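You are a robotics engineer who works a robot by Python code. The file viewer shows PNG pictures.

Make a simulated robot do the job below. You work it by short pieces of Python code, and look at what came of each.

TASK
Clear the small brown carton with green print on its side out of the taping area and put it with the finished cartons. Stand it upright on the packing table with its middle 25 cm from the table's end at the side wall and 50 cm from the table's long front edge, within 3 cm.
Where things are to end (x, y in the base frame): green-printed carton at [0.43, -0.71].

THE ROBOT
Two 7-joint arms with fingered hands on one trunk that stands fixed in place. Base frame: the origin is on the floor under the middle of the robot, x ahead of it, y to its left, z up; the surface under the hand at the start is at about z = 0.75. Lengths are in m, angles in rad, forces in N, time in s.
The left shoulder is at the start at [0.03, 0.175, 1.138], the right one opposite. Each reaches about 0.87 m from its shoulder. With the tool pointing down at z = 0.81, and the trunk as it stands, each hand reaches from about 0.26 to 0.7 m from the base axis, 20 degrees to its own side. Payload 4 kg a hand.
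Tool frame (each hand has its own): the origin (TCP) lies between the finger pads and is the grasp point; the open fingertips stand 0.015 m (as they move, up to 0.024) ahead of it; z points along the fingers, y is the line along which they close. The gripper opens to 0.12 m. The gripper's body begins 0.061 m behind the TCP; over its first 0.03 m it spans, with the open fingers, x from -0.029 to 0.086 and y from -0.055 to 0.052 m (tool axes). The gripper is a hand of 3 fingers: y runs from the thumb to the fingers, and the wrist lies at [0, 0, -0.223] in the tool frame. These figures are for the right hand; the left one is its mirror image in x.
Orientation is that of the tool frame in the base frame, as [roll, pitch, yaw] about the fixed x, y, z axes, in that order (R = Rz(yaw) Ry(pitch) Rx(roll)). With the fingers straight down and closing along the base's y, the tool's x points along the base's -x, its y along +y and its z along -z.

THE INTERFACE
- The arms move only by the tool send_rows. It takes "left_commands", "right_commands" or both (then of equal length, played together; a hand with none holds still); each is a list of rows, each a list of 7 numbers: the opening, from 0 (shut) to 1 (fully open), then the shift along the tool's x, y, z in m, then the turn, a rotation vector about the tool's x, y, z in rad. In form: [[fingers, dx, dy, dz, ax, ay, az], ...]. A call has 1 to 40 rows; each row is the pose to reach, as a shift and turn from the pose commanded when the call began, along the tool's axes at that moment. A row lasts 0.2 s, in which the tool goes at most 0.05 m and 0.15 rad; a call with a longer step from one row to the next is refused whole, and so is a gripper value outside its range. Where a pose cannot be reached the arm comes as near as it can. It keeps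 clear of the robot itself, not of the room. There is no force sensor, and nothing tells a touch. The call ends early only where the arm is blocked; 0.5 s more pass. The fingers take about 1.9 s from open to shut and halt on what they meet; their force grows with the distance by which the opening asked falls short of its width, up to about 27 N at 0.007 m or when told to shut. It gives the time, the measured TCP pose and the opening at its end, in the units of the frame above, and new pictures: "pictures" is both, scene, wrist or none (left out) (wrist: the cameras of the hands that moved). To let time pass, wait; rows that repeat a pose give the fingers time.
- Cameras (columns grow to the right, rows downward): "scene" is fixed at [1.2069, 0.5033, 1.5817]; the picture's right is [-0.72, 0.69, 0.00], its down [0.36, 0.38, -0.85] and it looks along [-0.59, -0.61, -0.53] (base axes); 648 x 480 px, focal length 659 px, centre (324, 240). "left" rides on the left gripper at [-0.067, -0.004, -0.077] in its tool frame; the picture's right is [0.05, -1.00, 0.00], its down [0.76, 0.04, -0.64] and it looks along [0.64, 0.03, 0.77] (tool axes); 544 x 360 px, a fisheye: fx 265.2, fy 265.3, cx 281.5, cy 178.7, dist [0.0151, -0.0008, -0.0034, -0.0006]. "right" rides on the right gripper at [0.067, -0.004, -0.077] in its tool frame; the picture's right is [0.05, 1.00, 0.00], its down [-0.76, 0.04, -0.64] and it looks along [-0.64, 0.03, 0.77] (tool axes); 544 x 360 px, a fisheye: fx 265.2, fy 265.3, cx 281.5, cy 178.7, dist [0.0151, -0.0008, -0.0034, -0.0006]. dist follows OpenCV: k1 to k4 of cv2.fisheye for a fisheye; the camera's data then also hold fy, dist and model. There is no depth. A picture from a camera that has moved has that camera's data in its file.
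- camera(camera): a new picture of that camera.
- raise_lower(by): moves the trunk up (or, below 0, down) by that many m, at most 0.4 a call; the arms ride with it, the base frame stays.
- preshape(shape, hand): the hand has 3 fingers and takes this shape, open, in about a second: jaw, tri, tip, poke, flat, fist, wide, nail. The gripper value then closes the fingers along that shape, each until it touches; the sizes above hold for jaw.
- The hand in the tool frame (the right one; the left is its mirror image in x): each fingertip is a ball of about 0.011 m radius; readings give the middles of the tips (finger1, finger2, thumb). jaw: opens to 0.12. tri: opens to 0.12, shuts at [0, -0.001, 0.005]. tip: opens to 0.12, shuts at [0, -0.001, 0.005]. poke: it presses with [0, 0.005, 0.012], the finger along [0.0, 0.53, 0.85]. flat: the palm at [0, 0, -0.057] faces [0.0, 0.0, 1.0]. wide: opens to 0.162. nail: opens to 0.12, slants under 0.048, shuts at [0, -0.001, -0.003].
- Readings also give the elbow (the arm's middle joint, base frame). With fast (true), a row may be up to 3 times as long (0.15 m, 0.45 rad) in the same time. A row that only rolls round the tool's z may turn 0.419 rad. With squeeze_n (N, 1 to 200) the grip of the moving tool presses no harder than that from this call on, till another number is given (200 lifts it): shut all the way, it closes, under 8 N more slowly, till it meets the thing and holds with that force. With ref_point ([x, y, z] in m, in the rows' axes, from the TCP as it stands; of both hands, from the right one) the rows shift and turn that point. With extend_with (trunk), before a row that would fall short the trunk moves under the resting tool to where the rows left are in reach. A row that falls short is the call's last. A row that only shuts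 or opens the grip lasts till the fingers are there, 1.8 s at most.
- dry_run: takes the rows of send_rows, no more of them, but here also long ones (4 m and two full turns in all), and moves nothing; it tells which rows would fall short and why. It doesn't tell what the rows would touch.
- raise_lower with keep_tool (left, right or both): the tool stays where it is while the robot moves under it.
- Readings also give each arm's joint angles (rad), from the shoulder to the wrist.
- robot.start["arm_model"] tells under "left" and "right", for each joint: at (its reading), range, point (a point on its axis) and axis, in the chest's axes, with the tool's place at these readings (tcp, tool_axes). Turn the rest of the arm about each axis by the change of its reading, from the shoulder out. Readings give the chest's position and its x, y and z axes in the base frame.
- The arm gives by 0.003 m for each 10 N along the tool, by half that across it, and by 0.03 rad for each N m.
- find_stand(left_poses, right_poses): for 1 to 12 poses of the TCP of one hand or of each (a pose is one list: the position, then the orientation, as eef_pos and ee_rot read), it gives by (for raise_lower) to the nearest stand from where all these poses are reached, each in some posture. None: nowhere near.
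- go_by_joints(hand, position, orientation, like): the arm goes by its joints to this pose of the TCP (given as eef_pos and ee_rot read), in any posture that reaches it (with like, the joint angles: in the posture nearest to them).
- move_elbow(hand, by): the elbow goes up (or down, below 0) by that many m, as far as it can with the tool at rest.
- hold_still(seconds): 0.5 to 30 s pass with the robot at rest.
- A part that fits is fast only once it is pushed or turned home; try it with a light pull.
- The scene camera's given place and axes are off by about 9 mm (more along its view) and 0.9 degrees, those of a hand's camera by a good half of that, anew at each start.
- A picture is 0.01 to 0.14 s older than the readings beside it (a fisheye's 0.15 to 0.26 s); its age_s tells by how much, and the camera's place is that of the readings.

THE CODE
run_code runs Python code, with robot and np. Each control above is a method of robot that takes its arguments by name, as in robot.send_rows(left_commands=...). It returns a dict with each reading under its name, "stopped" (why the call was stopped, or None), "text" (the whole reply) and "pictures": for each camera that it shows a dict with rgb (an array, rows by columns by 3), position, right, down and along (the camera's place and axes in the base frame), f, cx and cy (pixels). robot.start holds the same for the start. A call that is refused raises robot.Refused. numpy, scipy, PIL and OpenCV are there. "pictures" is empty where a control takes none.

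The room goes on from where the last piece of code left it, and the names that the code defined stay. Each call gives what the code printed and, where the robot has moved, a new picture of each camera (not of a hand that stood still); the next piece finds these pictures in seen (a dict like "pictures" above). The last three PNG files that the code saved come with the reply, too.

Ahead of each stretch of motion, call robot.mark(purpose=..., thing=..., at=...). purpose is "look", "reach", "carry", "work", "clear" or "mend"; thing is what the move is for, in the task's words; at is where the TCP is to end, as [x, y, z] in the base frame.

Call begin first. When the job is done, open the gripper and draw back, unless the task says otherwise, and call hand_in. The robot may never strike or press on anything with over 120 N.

Request:
begin()

```text
The code runs in /workdir/runs/start0.
t: 0.0
left_eef_pos: [0.5231, -0.0294, 1.0548]
left_ee_rot: [-3.14, -0.001, -3.141]
left_gripper_width: 0.12
left_shape: jaw
left_fingertips: [[-0.0154, 0.0717, 0.0054], [0.0151, 0.0713, 0.0044], [0.0006, -0.0725, 0.0028]]
left_joint angles: [-0.658, 0.862, -0.349, 1.309, -0.063, 1.145, 2.007]
left_elbow: [0.2548, 0.0916, 1.3732]
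right_eef_pos: [0.4077, -0.4678, 1.0556]
right_ee_rot: [-3.141, 0.001, -3.14]
right_gripper_width: 0.12
right_shape: jaw
right_fingertips: [[0.0156, 0.0699, 0.0051], [-0.0152, 0.0706, 0.0046], [-0.0001, -0.0717, 0.0019]]
right_joint angles: [0.37, 0.326, -0.218, 1.599, -0.26, 1.045, -2.03]
right_elbow: [0.1566, -0.3309, 1.4032]
trunk travel left (down, up): [-0.2, 0.34]
chest position: [0.0011, 0.001, 1.1377]
chest axes: [[1.0, 0.0002, -0.0004], [-0.0002, 1.0, 0.0], [0.0004, 0.0, 1.0]]
at 0 s; pictures: scene, right, left
```

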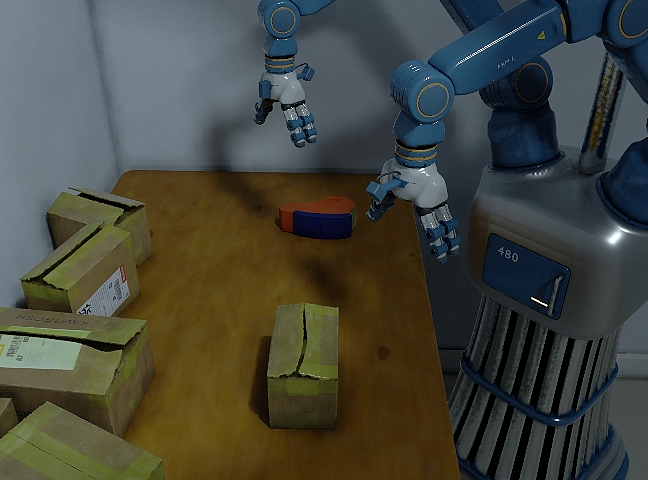

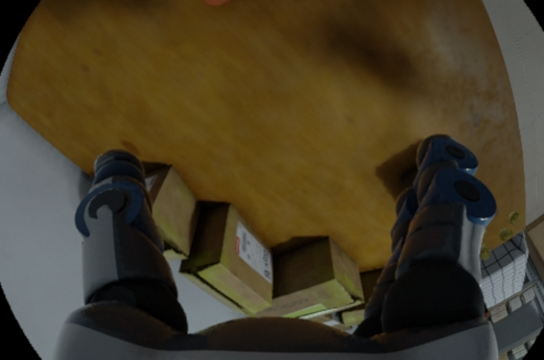

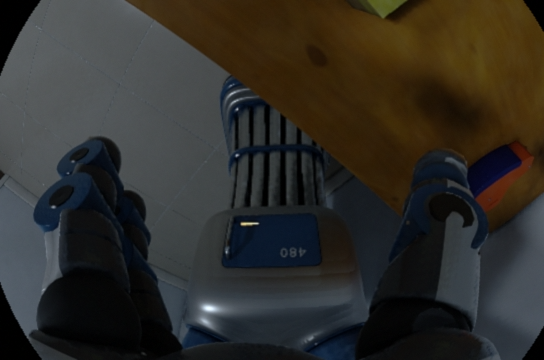

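```python
from PIL import Image
import cv2, numpy as np
P=robot.start['pictures']
for k,v in P.items():
    print(k,{a:b for a,b in v.items() if a!='rgb'})
    im=Image.fromarray(np.array(v['rgb'],dtype=np.uint8))
    a=np.array(im).astype(float)
    a=255*(a/255)**0.65
    Image.fromarray(a.astype(np.uint8)).resize((im.width*2,im.height*2),Image.LANCZOS).save(f'{k}0.png')
print(robot.start['arm_model'])
print(robot.start.keys())
```

```text
scene {'position': array([1.2069, 0.5033, 1.5817]), 'right': array([-0.7225,  0.6914,  0.    ]), 'down': array([ 0.3642,  0.3806, -0.85  ]), 'along': array([-0.5877, -0.6142, -0.5267]), 'f': 659.4, 'cx': 324.0, 'cy': 240.0, 'age_s': 0.057}
right {'position': array([ 0.3415, -0.4728,  1.1326]), 'right': array([-0.0551,  0.9985, -0.0017]), 'down': array([0.7641, 0.0433, 0.6437]), 'along': array([ 0.6428,  0.0342, -0.7653]), 'f': 265.2, 'cx': 281.5, 'cy': 178.7, 'fy': 265.3, 'dist': array([ 0.0151, -0.0008, -0.0034, -0.0006]), 'model': 'fisheye', 'age_s': 0.236}
left {'position': array([ 0.5894, -0.0336,  1.1312]), 'right': array([-0.0534, -0.9986,  0.    ]), 'down': array([-0.7638,  0.041 ,  0.6443]), 'along': array([-0.6434,  0.0344, -0.7648]), 'f': 265.2, 'cx': 281.5, 'cy': 178.7, 'fy': 265.3, 'dist': array([ 0.0151, -0.0008, -0.0034, -0.0006]), 'model': 'fisheye', 'age_s': 0.204}
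{'left': {'at': [-0.65764, 0.86167, -0.34994, 1.30865, -0.06301, 1.14459, 2.00661], 'range': [[-2.25147, 2.25147], [-1.46608, 2.05949], [-2.56563, 2.56563], [0.03491, 2.56563], [-2.86234, 2.86234], [-2.00713, 2.00713], [-3.00197, 3.00197]], 'point': [[0.0296, 0.1202, -0.1501], [0.0296, 0.1751, 0.0002], [0.0895, 0.1538, 0.0772], [0.2543, 0.0921, 0.2339], [0.3499, 0.0501, 0.2261], [0.5224, -0.0302, 0.1399], [0.5225, -0.0302, 0.0699]], 'axis': [[-0.0004, 0.3429, 0.9394], [0.6114, 0.7434, -0.2712], [-0.6004, 0.2125, -0.771], [0.3976, 0.9158, -0.0572], [-0.8258, 0.3843, 0.4128], [0.422, 0.9066, 0.0002], [-0.0006, 0.0001, 1.0]], 'slides': [False, False, False, False, False, False, False], 'tcp': [0.5226, -0.0302, -0.0827], 'tool_axes': [[-1.0, -0.0002, -0.0006], [-0.0002, 1.0, -0.0001], [0.0006, -0.0001, -1.0]]}, 'right': {'at': [0.36949, 0.3269, -0.21747, 1.59942, -0.25988, 1.04458, -2.02912], 'range': [[-2.25147, 2.25147], [-1.46608, 2.05949], [-2.56563, 2.56563], [0.03491, 2.56563], [-2.86234, 2.86234], [-2.00713, 2.00713], [-3.00197, 3.00197]], 'point': [[0.0296, -0.1201, -0.1501], [0.0296, -0.175, 0.0002], [0.0594, -0.2182, 0.0851], [0.1573, -0.3335, 0.2659], [0.2452, -0.3871, 0.2467], [0.4072, -0.467, 0.1419], [0.4073, -0.4671, 0.0719]], 'axis': [[0.0004, 0.3429, -0.9394], [0.3609, 0.876, 0.3199], [0.2991, -0.4336, 0.8501], [0.5431, 0.8098, 0.222], [0.7758, -0.3827, -0.5018], [0.4423, 0.8969, -0.0002], [0.0004, -0.0005, -1.0]], 'slides': [False, False, False, False, False, False, False], 'tcp': [0.4073, -0.4672, -0.0807], 'tool_axes': [[-1.0, -0.0002, -0.0004], [-0.0002, 1.0, -0.0005], [0.0004, -0.0005, -1.0]]}}
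dict_keys(['stopped', 'text', 't', 'left_eef_pos', 'left_ee_rot', 'left_gripper_width', 'left_shape', 'left_fingertips', 'left_joint angles', 'left_elbow', 'right_eef_pos', 'right_ee_rot', 'right_gripper_width', 'right_shape', 'right_fingertips', 'right_joint angles', 'right_elbow', 'trunk travel left (down, up)', 'chest position', 'chest axes', 'pictures', 'arm_model'])
at 0 s; pictures: scene0.png, right0.png, left0.png
```

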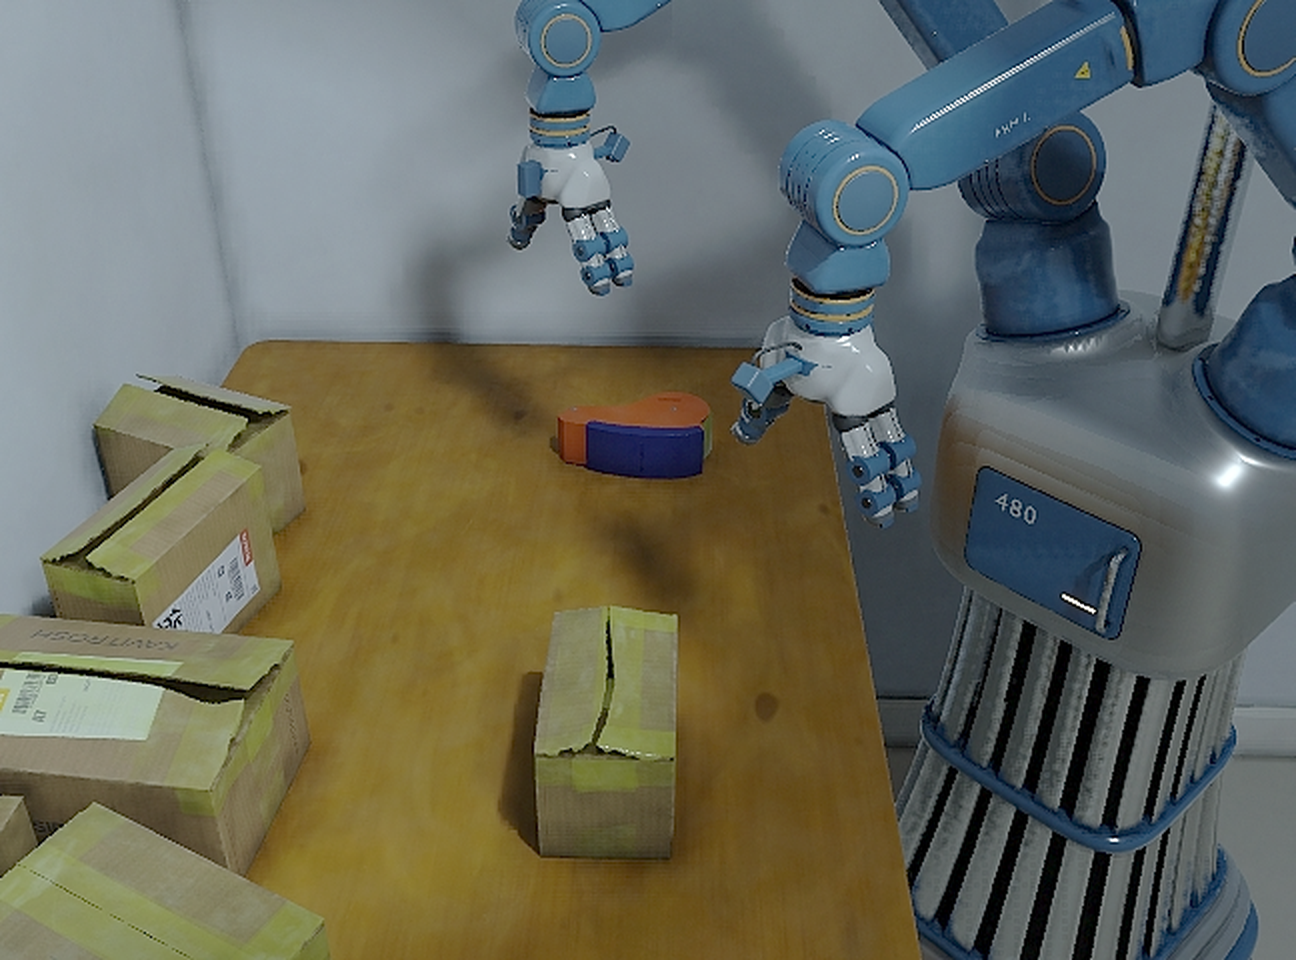

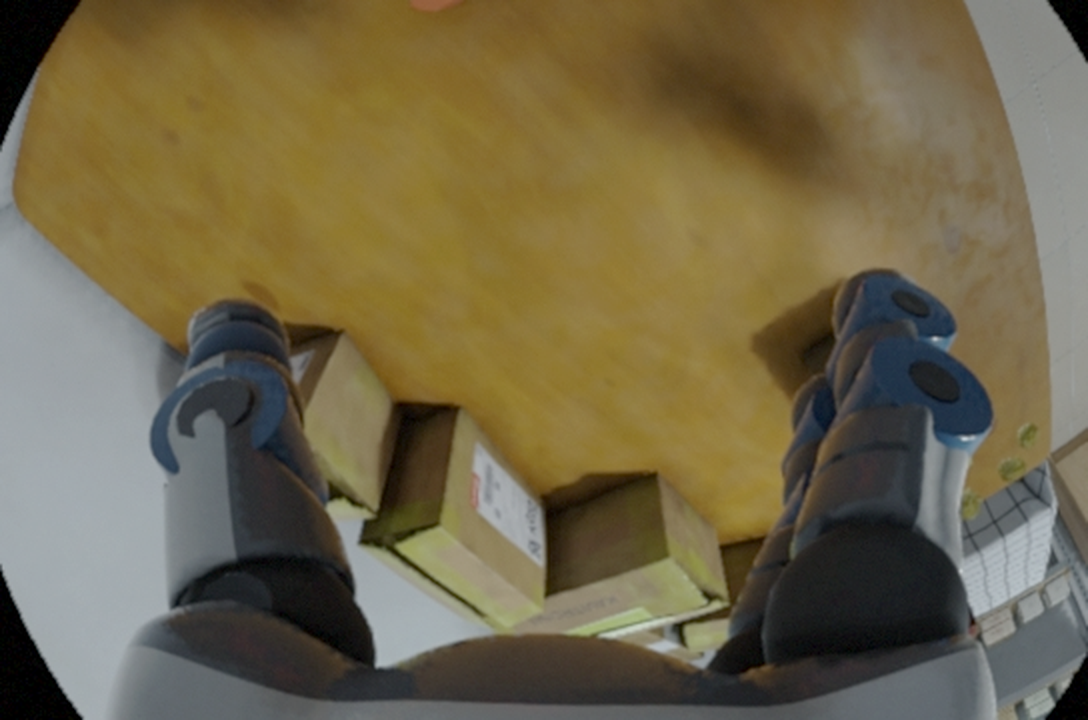

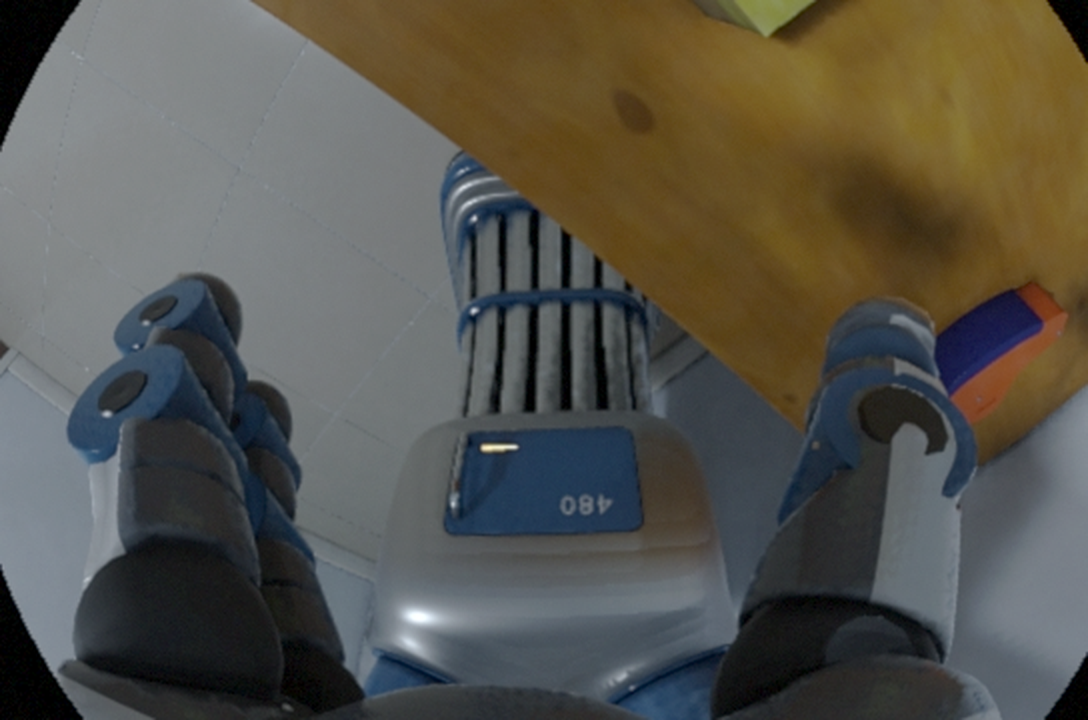

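```python
from scipy.spatial.transform import Rotation as Rot
def ray(c,u,v):
    if c.get('model')=='fisheye':
        K=np.array([[c['f'],0,c['cx']],[0,c['fy'],c['cy']],[0,0,1]])
        xd=(u-c['cx'])/c['f']; yd=(v-c['cy'])/c['fy']; td=np.hypot(xd,yd); k=c['dist']; t=td
        for _ in range(20):
            t=td/(1+k[0]*t**2+k[1]*t**4+k[2]*t**6+k[3]*t**8)
        d=np.array([np.sin(t)*xd/td,np.sin(t)*yd/td,np.cos(t)])
    else:
        d=np.array([(u-c['cx'])/c['f'],(v-c['cy'])/c['f'],1])
    d=d[0]*np.array(c['right'])+d[1]*np.array(c['down'])+d[2]*np.array(c['along'])
    return np.array(c['position']),d/np.linalg.norm(d)
def bp(c,u,v,z=0.75):
    o,d=ray(c,u,v); return o+d*(z-o[2])/d[2]
def proj(c,p):
    q=np.array(p)-np.array(c['position']); x,y,z=q@c['right'],q@c['down'],q@c['along']
    if c.get('model')=='fisheye':
        r=np.hypot(x,y); t=np.arctan2(r,z); k=c['dist']; td=t*(1+k[0]*t**2+k[1]*t**4+k[2]*t**6+k[3]*t**8)
        return np.array([c['cx']+c['f']*td*x/r,c['cy']+c['fy']*td*y/r])
    return np.array([c['cx']+c['f']*x/z,c['cy']+c['f']*y/z])
def crop(c,box,s,name,g=0.65):
    a=np.array(c['rgb']).astype(float); a=255*(a/255)**g
    im=Image.fromarray(a.astype(np.uint8)).crop(box); im.resize((im.width*s,im.height*s),Image.BICUBIC).save(name)
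np.set_printoptions(precision=4,suppress=True)
S=P['scene']
for n,(u,v) in dict(bl=(270,428),br=(336,429),far_l=(123,171),far_mid=(250,173),far_r=(370,174),front1=(415,207),front2=(460,479),back=(112,190),disp1=(280,231),disp2=(352,238),c1=(152,257),c2=(140,294),c3=(155,372),c4=(122,438)).items():
    print(n,bp(S,u,v))
print('goal',proj(S,[0.43,-0.71,0.75]))
for z in [0.82,0.83,0.84,0.85,0.86]:
    print(z,[bp(S,u,v,z) for u,v in [(267,377),(338,379),(339,308),(277,305)]])
crop(S,(240,280,380,440),6,'a.png')
crop(S,(0,150,260,400),4,'b.png')
crop(P['left'],(320,0,440,50),8,'c.png')
```

```text
bl [ 0.7476 -0.1048  0.75  ]
br [ 0.6709 -0.0285  0.75  ]
far_l [ 0.4363 -1.1397  0.75  ]
far_mid [ 0.1801 -0.8764  0.75  ]
far_r [-0.0635 -0.6343  0.75  ]
front1 [-0.0053 -0.4206  0.75  ]
front2 [0.6044 0.1709 0.75  ]
back [ 0.5177 -1.0537  0.75  ]
disp1 [ 0.3278 -0.5713  0.75  ]
disp2 [ 0.2239 -0.4266  0.75  ]
c1 [ 0.6159 -0.6864  0.75  ]
c2 [ 0.71  -0.579  0.75 ]
c3 [ 0.8135 -0.3503  0.75  ]
c4 [ 0.9335 -0.2537  0.75  ]
goal [212.3882 224.8067]
0.82 [array([ 0.72 , -0.141,  0.82 ]), array([ 0.639 , -0.0571,  0.82  ]), array([ 0.5044, -0.19  ,  0.82  ]), array([ 0.5827, -0.2777,  0.82  ])]
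0.83 [array([ 0.7264, -0.1325,  0.83  ]), array([ 0.6465, -0.0497,  0.83  ]), array([ 0.5137, -0.1809,  0.83  ]), array([ 0.5909, -0.2675,  0.83  ])]
0.84 [array([ 0.7328, -0.1241,  0.84  ]), array([ 0.6539, -0.0423,  0.84  ]), array([ 0.5229, -0.1718,  0.84  ]), array([ 0.5991, -0.2572,  0.84  ])]
0.85 [array([ 0.7392, -0.1156,  0.85  ]), array([ 0.6614, -0.035 ,  0.85  ]), array([ 0.5321, -0.1627,  0.85  ]), array([ 0.6073, -0.2469,  0.85  ])]
0.86 [array([ 0.7456, -0.1072,  0.86  ]), array([ 0.6688, -0.0276,  0.86  ]), array([ 0.5413, -0.1536,  0.86  ]), array([ 0.6155, -0.2367,  0.86  ])]
at 0 s; pictures: a.png, b.png, c.png
```

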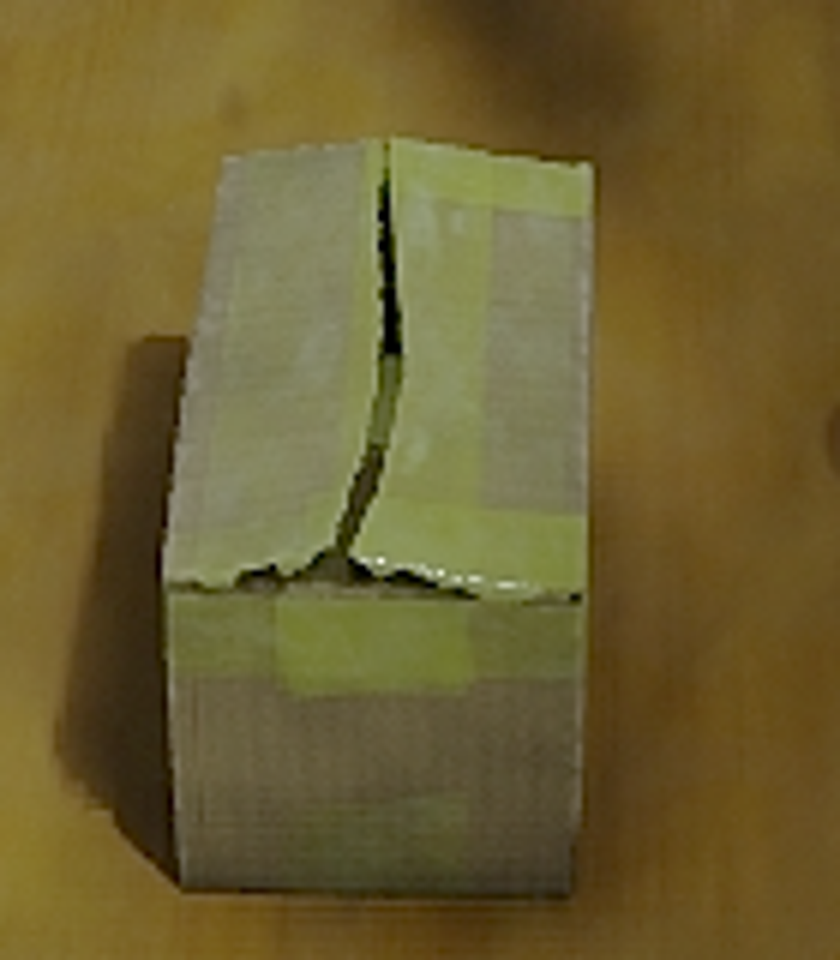

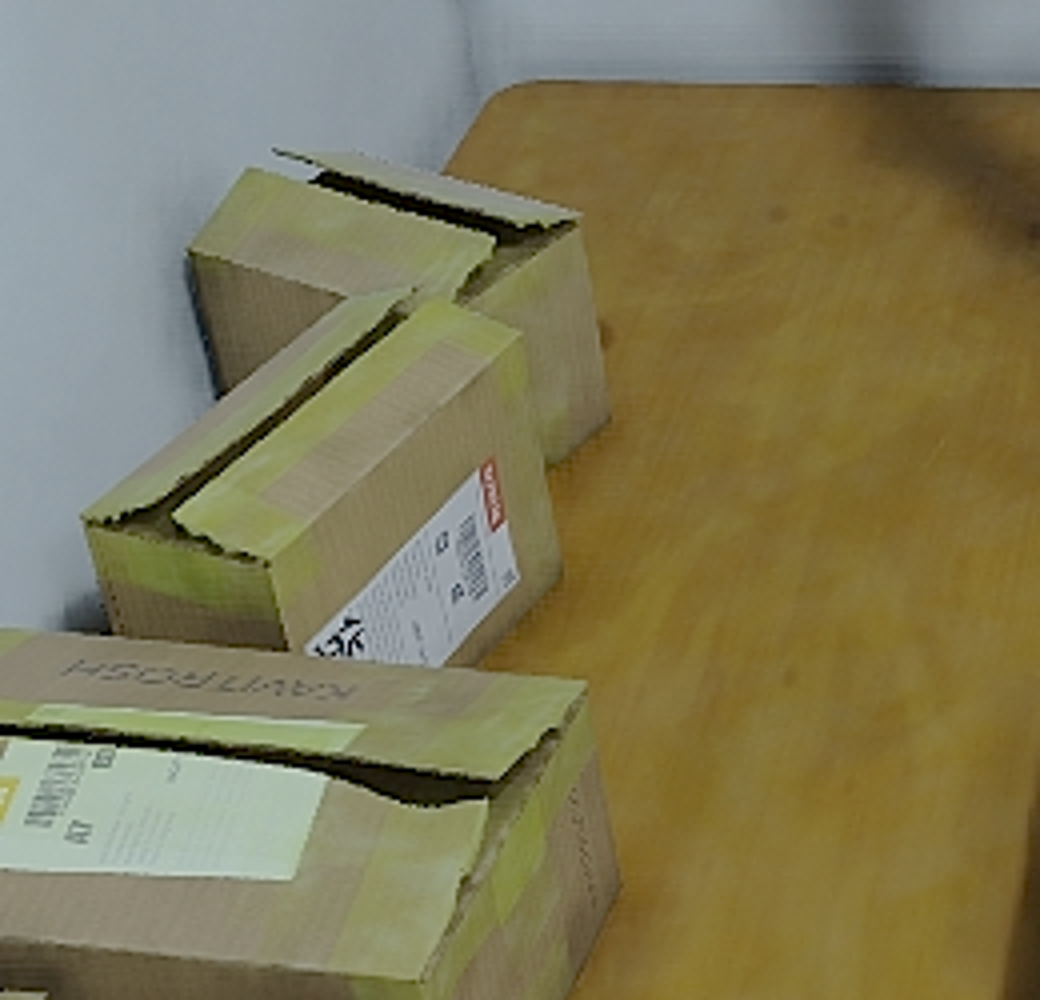

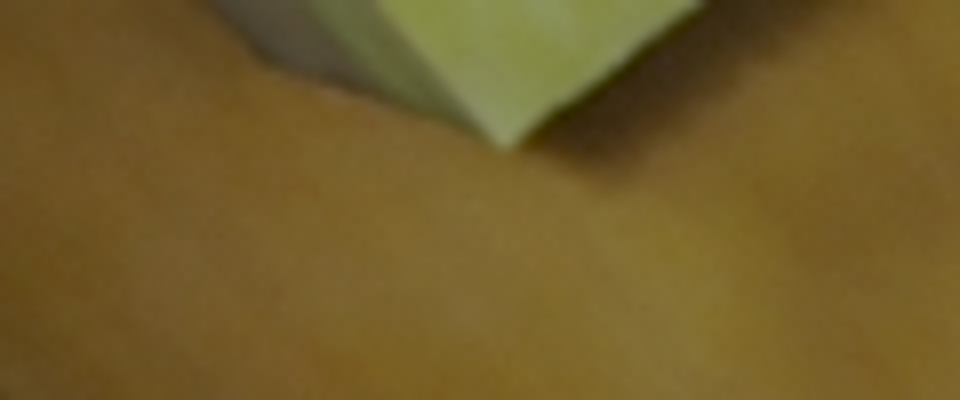

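```python
R0=P['right'];L0=P['left']
def crop2(c,box,s,name,lo=1,hi=99):
    a=np.array(c['rgb']).astype(float)[box[1]:box[3],box[0]:box[2]]
    l,h=np.percentile(a,lo),np.percentile(a,hi)
    a=np.clip((a-l)/(h-l),0,1)**0.8*255
    im=Image.fromarray(a.astype(np.uint8)); im.resize((im.width*s,im.height*s),Image.BICUBIC).save(name)
crop2(S,(100,155,430,300),4,'a.png')
crop2(R0,(0,0,300,280),4,'b.png')
crop2(L0,(300,0,544,260),4,'c.png')
for n,(u,v) in dict(spot=(317,55),e1=(126,0),e2=(230,74),e3=(400,214),corner=(383,18),cb=(353,8),spot2=(395,203),end1=(495,229),end2=(540,196)).items(): print('L',n,bp(L0,u,v))
for n,(u,v) in dict(spot=(383,353),spot2=(412,255),s3=(194,203),s4=(210,204),s5=(151,234),s6=(259,207)).items(): print('S',n,bp(S,u,v))
for n,(u,v) in dict(s3=(86,68),s4=(97,52),s5=(130,147),end=(20,32),end2=(8,85),back=(50,140),c1=(171,165),c2=(229,203),c3=(328,236),fr=(484,0),fr2=(522,150)).items(): print('R',n,bp(R0,u,v))
```

```text
L spot [ 0.4965 -0.0794  0.75  ]
L e1 [0.6183 0.1902 0.75  ]
L e2 [0.475  0.0488 0.75  ]
L e3 [ 0.1483 -0.2827  0.75  ]
L corner [ 0.555  -0.1742  0.75  ]
L cb [ 0.5665 -0.1298  0.75  ]
L spot2 [ 0.1863 -0.2601  0.75  ]
L end1 [ 0.0321 -0.6604  0.75  ]
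L end2 [ 0.1582 -0.7968  0.75  ]
S spot [ 0.4772 -0.0993  0.75  ]
S spot2 [ 0.1775 -0.2785  0.75  ]
S s3 [ 0.3983 -0.8369  0.75  ]
S s4 [ 0.3711 -0.8032  0.75  ]
S s5 [ 0.5635 -0.7773  0.75  ]
S s6 [ 0.2884 -0.7016  0.75  ]
R s3 [ 0.4363 -0.801   0.75  ]
R s4 [ 0.4117 -0.7694  0.75  ]
R s5 [ 0.6003 -0.7485  0.75  ]
R end [ 0.3334 -0.9626  0.75  ]
R end2 [ 0.4337 -1.0563  0.75  ]
R back [ 0.5806 -0.9702  0.75  ]
R c1 [ 0.6406 -0.6686  0.75  ]
R c2 [ 0.7349 -0.561   0.75  ]
R c3 [ 0.8341 -0.3357  0.75  ]
R fr [ 0.2822 -0.161   0.75  ]
R fr2 [0.5443 0.0976 0.75  ]
at 0 s; pictures: a.png, b.png, c.png
```

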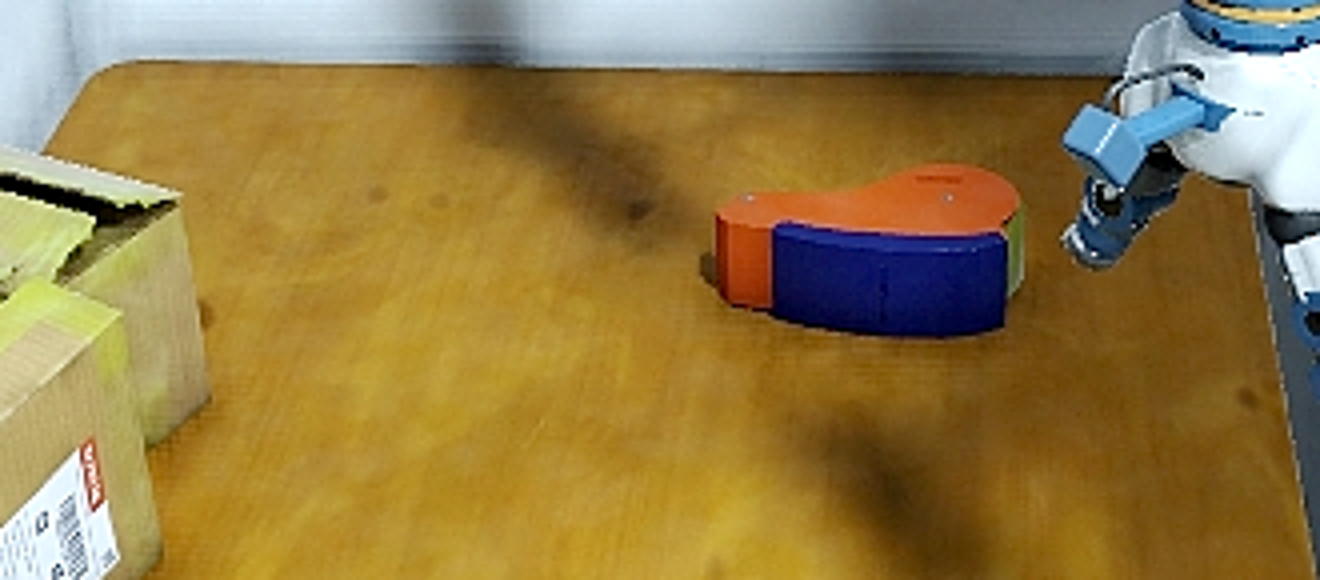

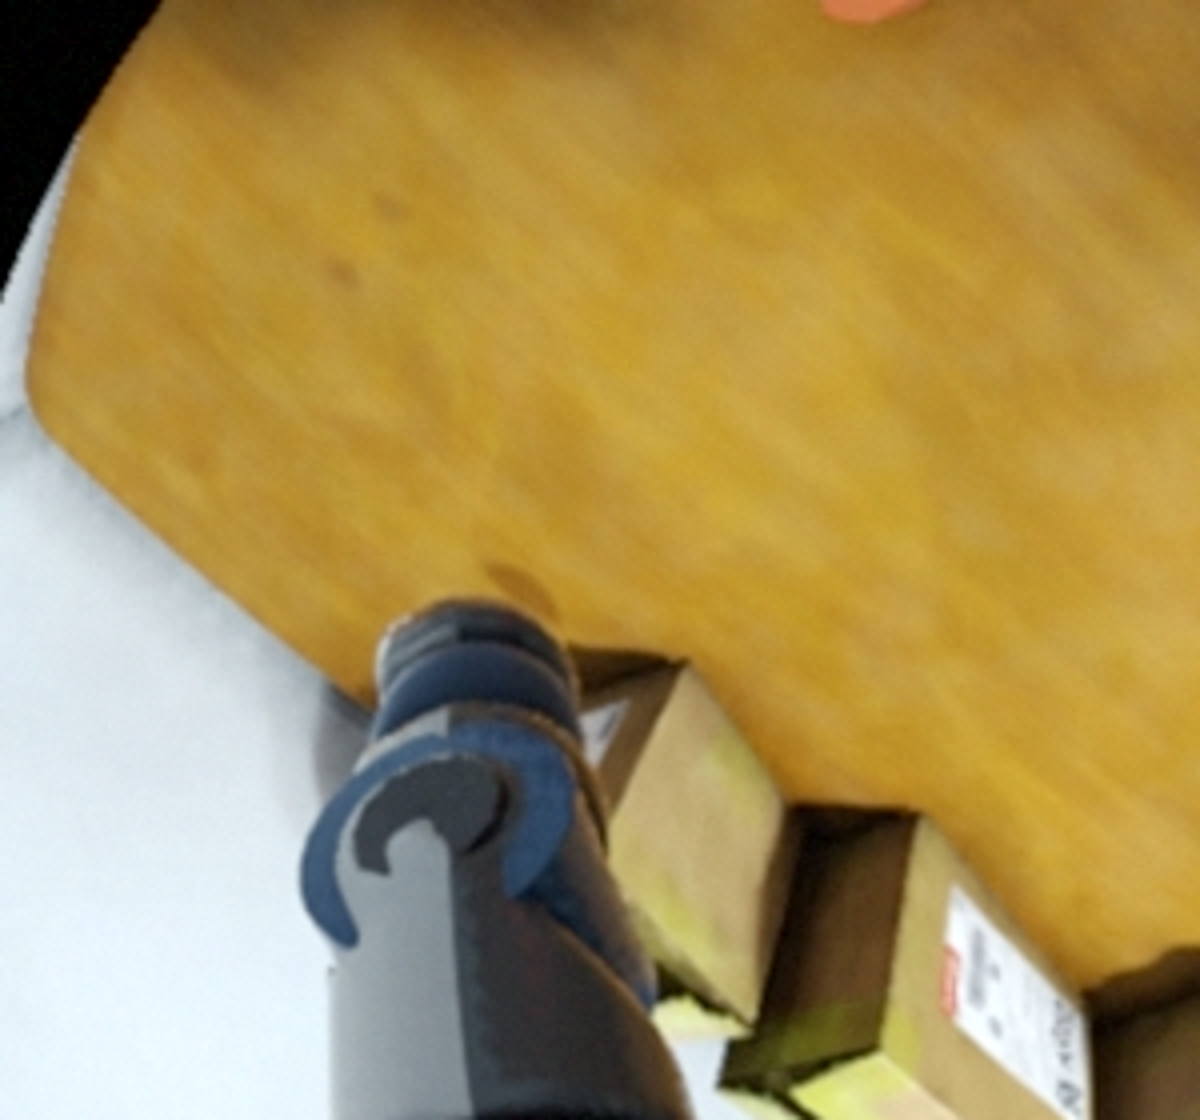

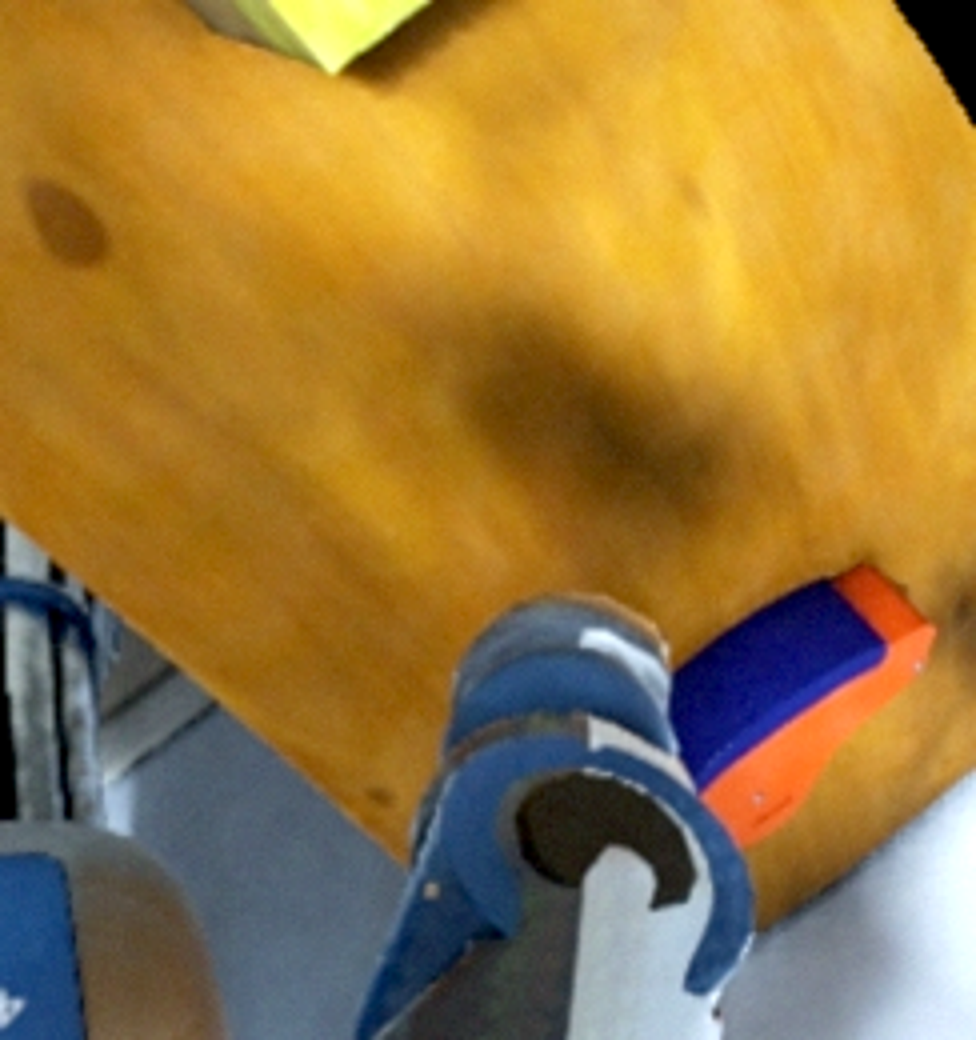

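```python
from PIL import ImageDraw
st=robot.start
def pose(r,h): return np.array(r[h+'_eef_pos']),Rot.from_euler('xyz',r[h+'_ee_rot']).as_matrix()
def overlay(c,box,s,pts,name,g=0.65,lines=[]):
    a=np.array(c['rgb']).astype(float); a=255*(a/255)**g
    im=Image.fromarray(a.astype(np.uint8)).crop(box); im=im.resize((im.width*s,im.height*s),Image.BICUBIC)
    d=ImageDraw.Draw(im)
    f=lambda p:(proj(c,p)-box[:2])*s
    for p in pts:
        u,v=f(p); d.ellipse([u-3,v-3,u+3,v+3],outline='red')
    for a,b in lines:
        d.line([tuple(f(np.array(a)+(np.array(b)-a)*t)) for t in np.linspace(0,1,12)],fill='red')
    im.save(name)
tips={}
for h in ['left','right']:
    p,R=pose(st,h); tips[h]=[p+R@np.array(t) for t in st[h+'_fingertips']]
    print(h,[proj(S,t) for t in tips[h]], proj(S,p+R@[0,0,-0.223]))
p,R=pose(st,'right')
overlay(S,(240,0,340,160),7,tips['right']+[p+R@[0,0,-0.223]],'a.png')
p,R=pose(st,'left')
overlay(S,(350,50,480,275),5,tips['left']+[p+R@[0,0,-0.223]],'b.png')
```

```text
left [array([437.2194, 263.2066]), array([449.8915, 254.5664]), array([371.6061, 221.5627])] [417.3501  96.6201]
right [array([306.7449, 145.4177]), array([295.4135, 149.6739]), array([255.7257, 126.4129])] [273.5731  23.1831]
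at 0 s; pictures: a.png, b.png
```

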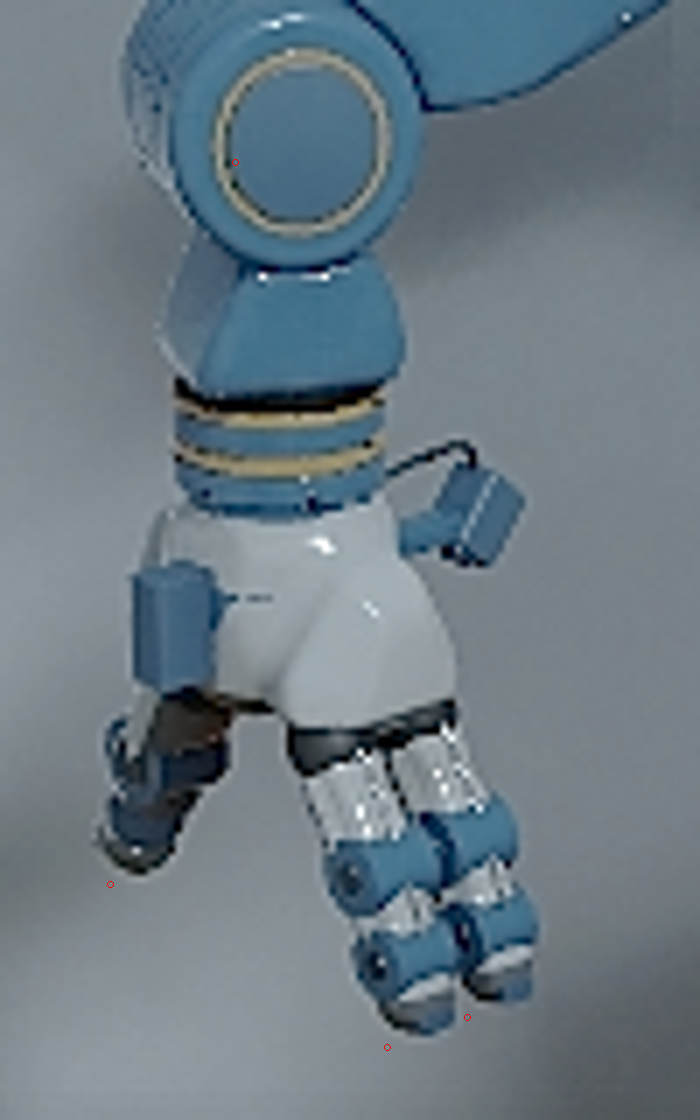

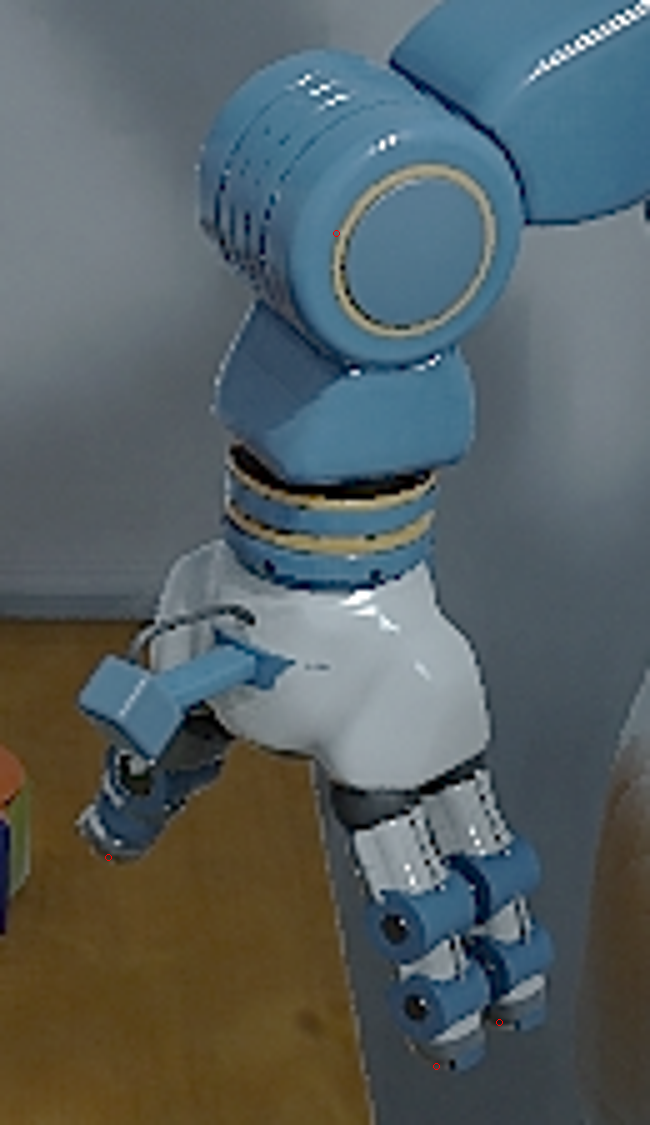

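```python
from scipy.optimize import least_squares
def adj(c,x):
    # x: shift (3) and turn (3) in camera axes
    M=np.array([c['right'],c['down'],c['along']]).T
    M2=M@Rot.from_rotvec(x[3:6]).as_matrix()
    d=dict(c); d['position']=np.array(c['position'])+M@x[:3]; d['right'],d['down'],d['along']=M2.T
    return d
tipobs=[(tips['right'][0],(311,138)),(tips['right'][1],(299.7,142.6)),(tips['right'][2],(259.7,119.8)),(tips['left'][0],(439.6,256.8)),(tips['left'][1],(452.2,249)),(tips['left'][2],(374.2,215.8))]
# table points: list of (cam,(u,v))
tp=[[('S',(383,353.5)),('L',(316.5,55.5))],
    [('S',(412,254.7)),('L',(394.7,199))],
    [('S',(194.3,203.7)),('R',(85.7,68.3))],
    [('S',(209.8,205.3)),('R',(96.7,51.5))],
    [('S',(152.7,254.7)),('R',(172,165.3))],
    [('S',(140.7,294)),('R',(229.7,203.5))],
    [('S',(155.3,372)),('R',(328,236))]]
front=[('S',(413.5,205)),('S',(427.5,293)),('S',(460,479)),('L',(126,0)),('L',(230,74)),('L',(300,129.5)),('L',(401,216)),('R',(484,0)),('R',(522,150))]
endl=[('S',(140,170)),('S',(250,172)),('S',(375,174)),('L',(490,233)),('L',(543,192)),('R',(19.5,35)),('R',(8.5,80))]
def unpack(x):
    return dict(S=adj(S,x[0:6]),L=adj(L0,x[6:12]),R=adj(R0,x[12:18])),x[18],x[19],x[20],x[21]
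def res(x):
    C,zt,th,df,de=unpack(x)
    r=list(x[0:3]/[.005,.005,.008])+list(x[3:6]/0.009)+list(x[6:9]/.003)+list(x[9:12]/.0055)+list(x[12:15]/.003)+list(x[15:18]/.0055)+[(zt-.75)/.005]
    for p,uv in tipobs: r+=list((proj(C['S'],p)-uv)/1.2)
    for i,o in enumerate(tp):
        p=[x[22+2*i],x[23+2*i],zt]
        for c,uv in o: r+=list((proj(C[c],p)-uv)/1.0)
    a=np.array([np.cos(th),np.sin(th),0]); b=np.array([np.sin(th),-np.cos(th),0])
    for obs,n,d in [(front,b,df),(endl,a,de)]:
        for c,uv in obs:
            p=bp(C[c],*uv,zt); q=p-(p@n-d)*n
            g=np.array([(bp(C[c],uv[0]+1,uv[1],zt)-p)@n,(bp(C[c],uv[0],uv[1]+1,zt)-p)@n])
            r.append((p@n-d)/np.linalg.norm(g)/1.2)
    return np.array(r)
x0=np.r_[np.zeros(18),.75,np.pi/4,.3,-.45,np.concatenate([bp(S,*o[0][1])[:2] for o in tp])]
sol=least_squares(res,x0); C,zt,th,df,de=unpack(sol.x)
print(sol.x[:18].reshape(3,6),zt,np.degrees(th),df,de); print(res(sol.x).round(1))
a=np.array([np.cos(th),np.sin(th),0]); b=np.array([np.sin(th),-np.cos(th),0])
print('goal from edges',(de+.25)*a+(df+.5)*b)
S1=C['S']
print([bp(S1,u,v,zt) for u,v in [(270.2,428.3),(335.5,429.2)]])
for z in [0.85,0.855,0.86,0.865]:
    print(z,[bp(S1,u,v,z) for u,v in [(267.3,377.3),(337.7,379.8),(339,307.3),(277,306.3)]],bp(C['L'],383.2,18.5,z))
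print('L bottom',bp(C['L'],353,8,zt))
for n,(u,v,z) in dict(d1=(280,229,zt),d2=(283,231.5,zt),d3=(351,236,zt),d4=(279,209,.81),d5=(286,203,.81),d6=(335,196,.81),c1=(152.7,254.7,zt)).items(): print(n,bp(S1,u,v,z))
```

```text
[[-0.0002 -0.0023 -0.0063 -0.0126 -0.0046 -0.0064]
 [ 0.0038 -0.0019 -0.0005  0.0032  0.0048  0.001 ]
 [ 0.0017 -0.0001 -0.0027  0.0011  0.0028 -0.0005]] 0.7524774635456324 45.02165870684184 0.3096739949961036 -0.44230168642144063
[-0.  -0.5 -0.8 -1.4 -0.5 -0.7  1.3 -0.6 -0.2  0.6  0.9  0.2  0.6 -0.
 -0.9  0.2  0.5 -0.1  0.5 -0.4  0.4 -0.4  0.1  0.1 -0.6 -0.1  0.2  0.
 -0.4  0.3 -0.6  0.   0.4  0.2  0.1  0.4  0.2  0.4 -0.1  0.   0.1 -0.1
  0.   0.1 -0.3  0.1  0.1 -0.   0.5 -0.2 -0.2 -0.4 -0.5  0.4 -0.2 -0.
 -0.3  0.2  0.4 -0.4  0.5  0.1  0.2 -0.4 -0.6  0.5 -0.   0.4 -0.5 -0.3
 -0.2 -0.3  0.   0.1  0.6]
goal from edges [ 0.4368 -0.7083  0.    ]
[array([ 0.7643, -0.0902,  0.7525]), array([ 0.6881, -0.0163,  0.7525])]
0.85 [array([ 0.7543, -0.1032,  0.85  ]), array([ 0.6777, -0.0238,  0.85  ]), array([ 0.5491, -0.1521,  0.85  ]), array([ 0.6284, -0.2303,  0.85  ])] [ 0.5663 -0.1427  0.85  ]
0.855 [array([ 0.7574, -0.0991,  0.855 ]), array([ 0.6813, -0.0202,  0.855 ]), array([ 0.5536, -0.1477,  0.855 ]), array([ 0.6323, -0.2253,  0.855 ])] [ 0.5667 -0.1408  0.855 ]
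0.86 [array([ 0.7605, -0.0949,  0.86  ]), array([ 0.6849, -0.0167,  0.86  ]), array([ 0.5581, -0.1432,  0.86  ]), array([ 0.6363, -0.2203,  0.86  ])] [ 0.5672 -0.1389  0.86  ]
0.865 [array([ 0.7636, -0.0908,  0.865 ]), array([ 0.6885, -0.0131,  0.865 ]), array([ 0.5626, -0.1387,  0.865 ]), array([ 0.6402, -0.2153,  0.865 ])] [ 0.5676 -0.1371  0.865 ]
L bottom [ 0.5697 -0.1347  0.7525]
d1 [ 0.3533 -0.5537  0.7525]
d2 [ 0.3554 -0.5399  0.7525]
d3 [ 0.2504 -0.4141  0.7525]
d4 [ 0.3557 -0.5515  0.81  ]
d5 [ 0.3247 -0.5622  0.81  ]
d6 [ 0.2143 -0.507   0.81  ]
c1 [ 0.6366 -0.6655  0.7525]
at 0 s; pictures: none, as the robot has not moved
```

```python
def tool_view(c,r,h,xpl,name,s=4000):
    p,R=pose(r,h)
    ys=np.arange(-.12,.12,1/s); zs=np.arange(-.09,.04,1/s)
    Y,Z=np.meshgrid(ys,zs); Q=np.stack([np.full_like(Y,xpl),Y,Z],-1)@R.T+p-c['position']
    x,y,z=Q@c['right'],Q@c['down'],Q@c['along']
    rr=np.hypot(x,y); t=np.arctan2(rr,z); k=c['dist']; td=t*(1+k[0]*t**2+k[1]*t**4+k[2]*t**6+k[3]*t**8)
    a=(255*(np.array(c['rgb'])/255.)**.55).astype(np.uint8)
    im=cv2.remap(a,(c['cx']+c['f']*td*x/rr-.5).astype('f4'),(c['cy']+c['fy']*td*y/rr-.5).astype('f4'),cv2.INTER_CUBIC)
    im=Image.fromarray(im); d=ImageDraw.Draw(im)
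    for yy in np.arange(-.12,.121,.02): d.line([((yy+.12)*s,0),((yy+.12)*s,im.height)],fill=(255,0,0)); d.text(((yy+.12)*s+2,2),f'{yy:.2f}',fill='yellow')
    for zz in np.arange(-.08,.041,.02): d.line([(0,(zz+.09)*s),(im.width,(zz+.09)*s)],fill=(255,0,0)); d.text((2,(zz+.09)*s+2),f'{zz:.2f}',fill='yellow')
    im.save(name)
tool_view(R0,st,'right',0.017,'a.png'); tool_view(R0,st,'right',0.002,'b.png')
def Rtool(az,tilt):
    # az: horizontal direction of the tool's -x; tilt>0: fingers lean towards az
    return Rot.from_euler('z',az,degrees=True).as_matrix()@Rot.from_euler('y',-tilt,degrees=True).as_matrix()@np.diag([-1.,1,-1])
def P6(p,R): return list(map(float,p))+list(map(float,Rot.from_matrix(R).as_euler('xyz')))
for tilt in [0,8,12,16,20]:
    try:
        r=robot.find_stand(right_poses=[P6([.665,-.1135,.84],Rtool(45,tilt)),P6([.433,-.709,.84],Rtool(-45,tilt)),P6([.433,-.709,.92],Rtool(-45,tilt))])
        print(tilt,r['text'])
    except Exception as e: print(tilt,e)
```

```text
0 by: None
8 by: None
12 by: None
16 by: None
20 by: 0.0
at 0 s; pictures: scene, a.png, b.png
```

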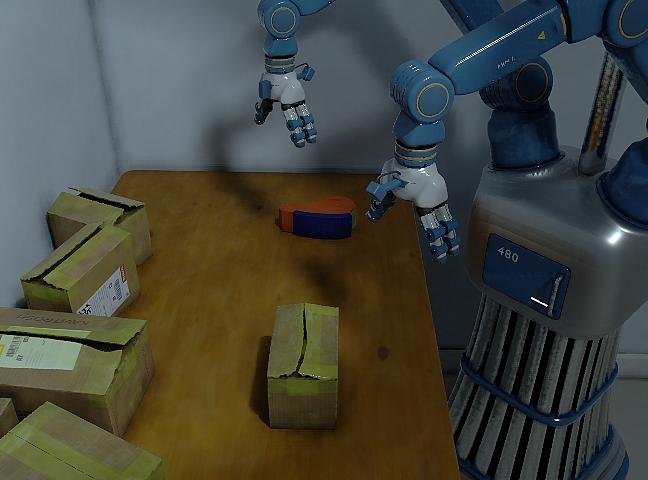

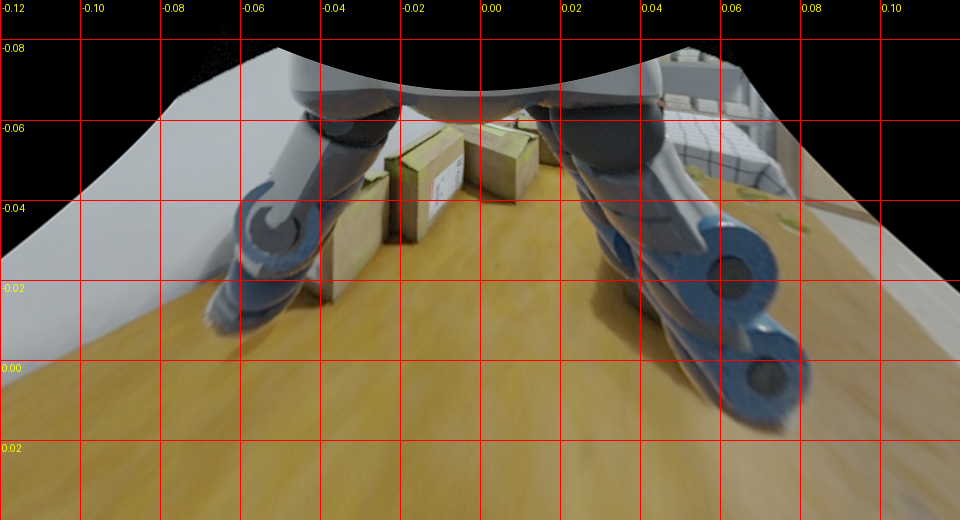

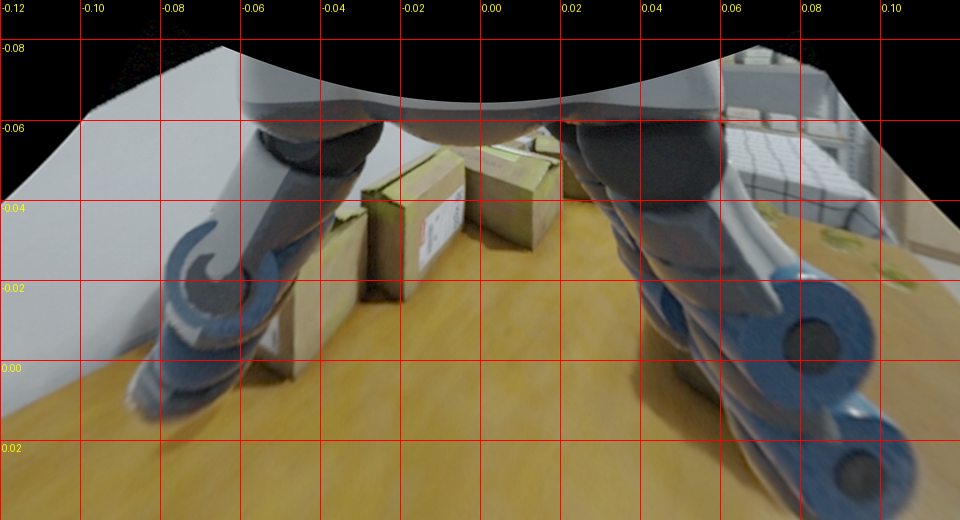

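```python
def tri(obs):
    A=np.zeros((3,3));B=np.zeros(3)
    for c,uv in obs:
        o,d=ray(c,*uv); M=np.eye(3)-np.outer(d,d); A+=M;B+=M@o
    return np.linalg.solve(A,B)
p,R=pose(st,'left')
for s_,l_ in [((428.8,235.4),(61.5,193.5)),((433.2,250.6),(79,154))]:
    print(R.T@(tri([(S1,s_),(C['L'],l_)])-p))
    o,d=ray(C['L'],*l_); o=R.T@(o-p); d=R.T@d; print('  plane',o+d*(-.027-o[0])/d[0])
def rows_from(p0,R0_,poses,g):
    out=[]
    for i,(p,R) in enumerate(poses):
        gi=g[i] if hasattr(g,'__len__') else g
        out.append([float(gi)]+list(map(float,R0_.T@(np.array(p)-p0)))+list(map(float,Rot.from_matrix(R0_.T@R).as_rotvec())))
    return out
pr,Rr=pose(st,'right'); pl,Rl=pose(st,'left')
for tilt in [14,17,20]:
  for azg in [-45,-30]:
    ps=[([.57,-.21,.98],Rtool(35,tilt)),([.665,-.1135,.93],Rtool(45,tilt)),([.665,-.1135,.858],Rtool(45,tilt)),([.66,-.12,.90],Rtool(45,tilt)),([.56,-.42,.92],Rtool(0,tilt)),([.433,-.709,.90],Rtool(azg,tilt)),([.433,-.709,.858],Rtool(azg,tilt))]
    lp=[([.55,.17,1.06],Rtool(60,0))]*len(ps)
    r=robot.dry_run(right_commands=rows_from(pr,Rr,ps,1),left_commands=rows_from(pl,Rl,lp,1))
    print(tilt,azg,r['text'])
```

```text
[-0.0293  0.0586 -0.0321]
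  plane [-0.027   0.0626 -0.0294]
[-0.0282  0.0681 -0.0098]
  plane [-0.027   0.0709 -0.007 ]
14 -45 every row is in reach
left fingertips at the last pose, as now bent (base frame): [[0.496, 0.218, 1.056], [0.481, 0.192, 1.056], [0.612, 0.133, 1.058]]
right fingertips at the last pose, as now bent (base frame): [[0.473, -0.65, 0.851], [0.493, -0.67, 0.858], [0.382, -0.76, 0.857]]
14 -30 every row is in reach
left fingertips at the last pose, as now bent (base frame): [[0.496, 0.218, 1.056], [0.481, 0.192, 1.056], [0.612, 0.133, 1.058]]
right fingertips at the last pose, as now bent (base frame): [[0.456, -0.641, 0.851], [0.481, -0.656, 0.858], [0.397, -0.771, 0.857]]
17 -45 every row is in reach
left fingertips at the last pose, as now bent (base frame): [[0.496, 0.218, 1.056], [0.481, 0.192, 1.056], [0.612, 0.133, 1.058]]
right fingertips at the last pose, as now bent (base frame): [[0.473, -0.65, 0.85], [0.493, -0.67, 0.859], [0.382, -0.76, 0.857]]
17 -30 every row is in reach
left fingertips at the last pose, as now bent (base frame): [[0.496, 0.218, 1.056], [0.481, 0.192, 1.056], [0.612, 0.133, 1.058]]
right fingertips at the last pose, as now bent (base frame): [[0.456, -0.641, 0.85], [0.481, -0.656, 0.859], [0.397, -0.771, 0.857]]
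20 -45 every row is in reach
left fingertips at the last pose, as now bent (base frame): [[0.496, 0.218, 1.056], [0.481, 0.192, 1.056], [0.612, 0.133, 1.058]]
right fingertips at the last pose, as now bent (base frame): [[0.473, -0.65, 0.85], [0.493, -0.67, 0.86], [0.382, -0.76, 0.857]]
20 -30 every row is in reach
left fingertips at the last pose, as now bent (base frame): [[0.496, 0.218, 1.056], [0.481, 0.192, 1.056], [0.612, 0.133, 1.058]]
right fingertips at the last pose, as now bent (base frame): [[0.457, -0.642, 0.85], [0.481, -0.656, 0.86], [0.397, -0.771, 0.857]]
at 0 s; pictures: scene
```

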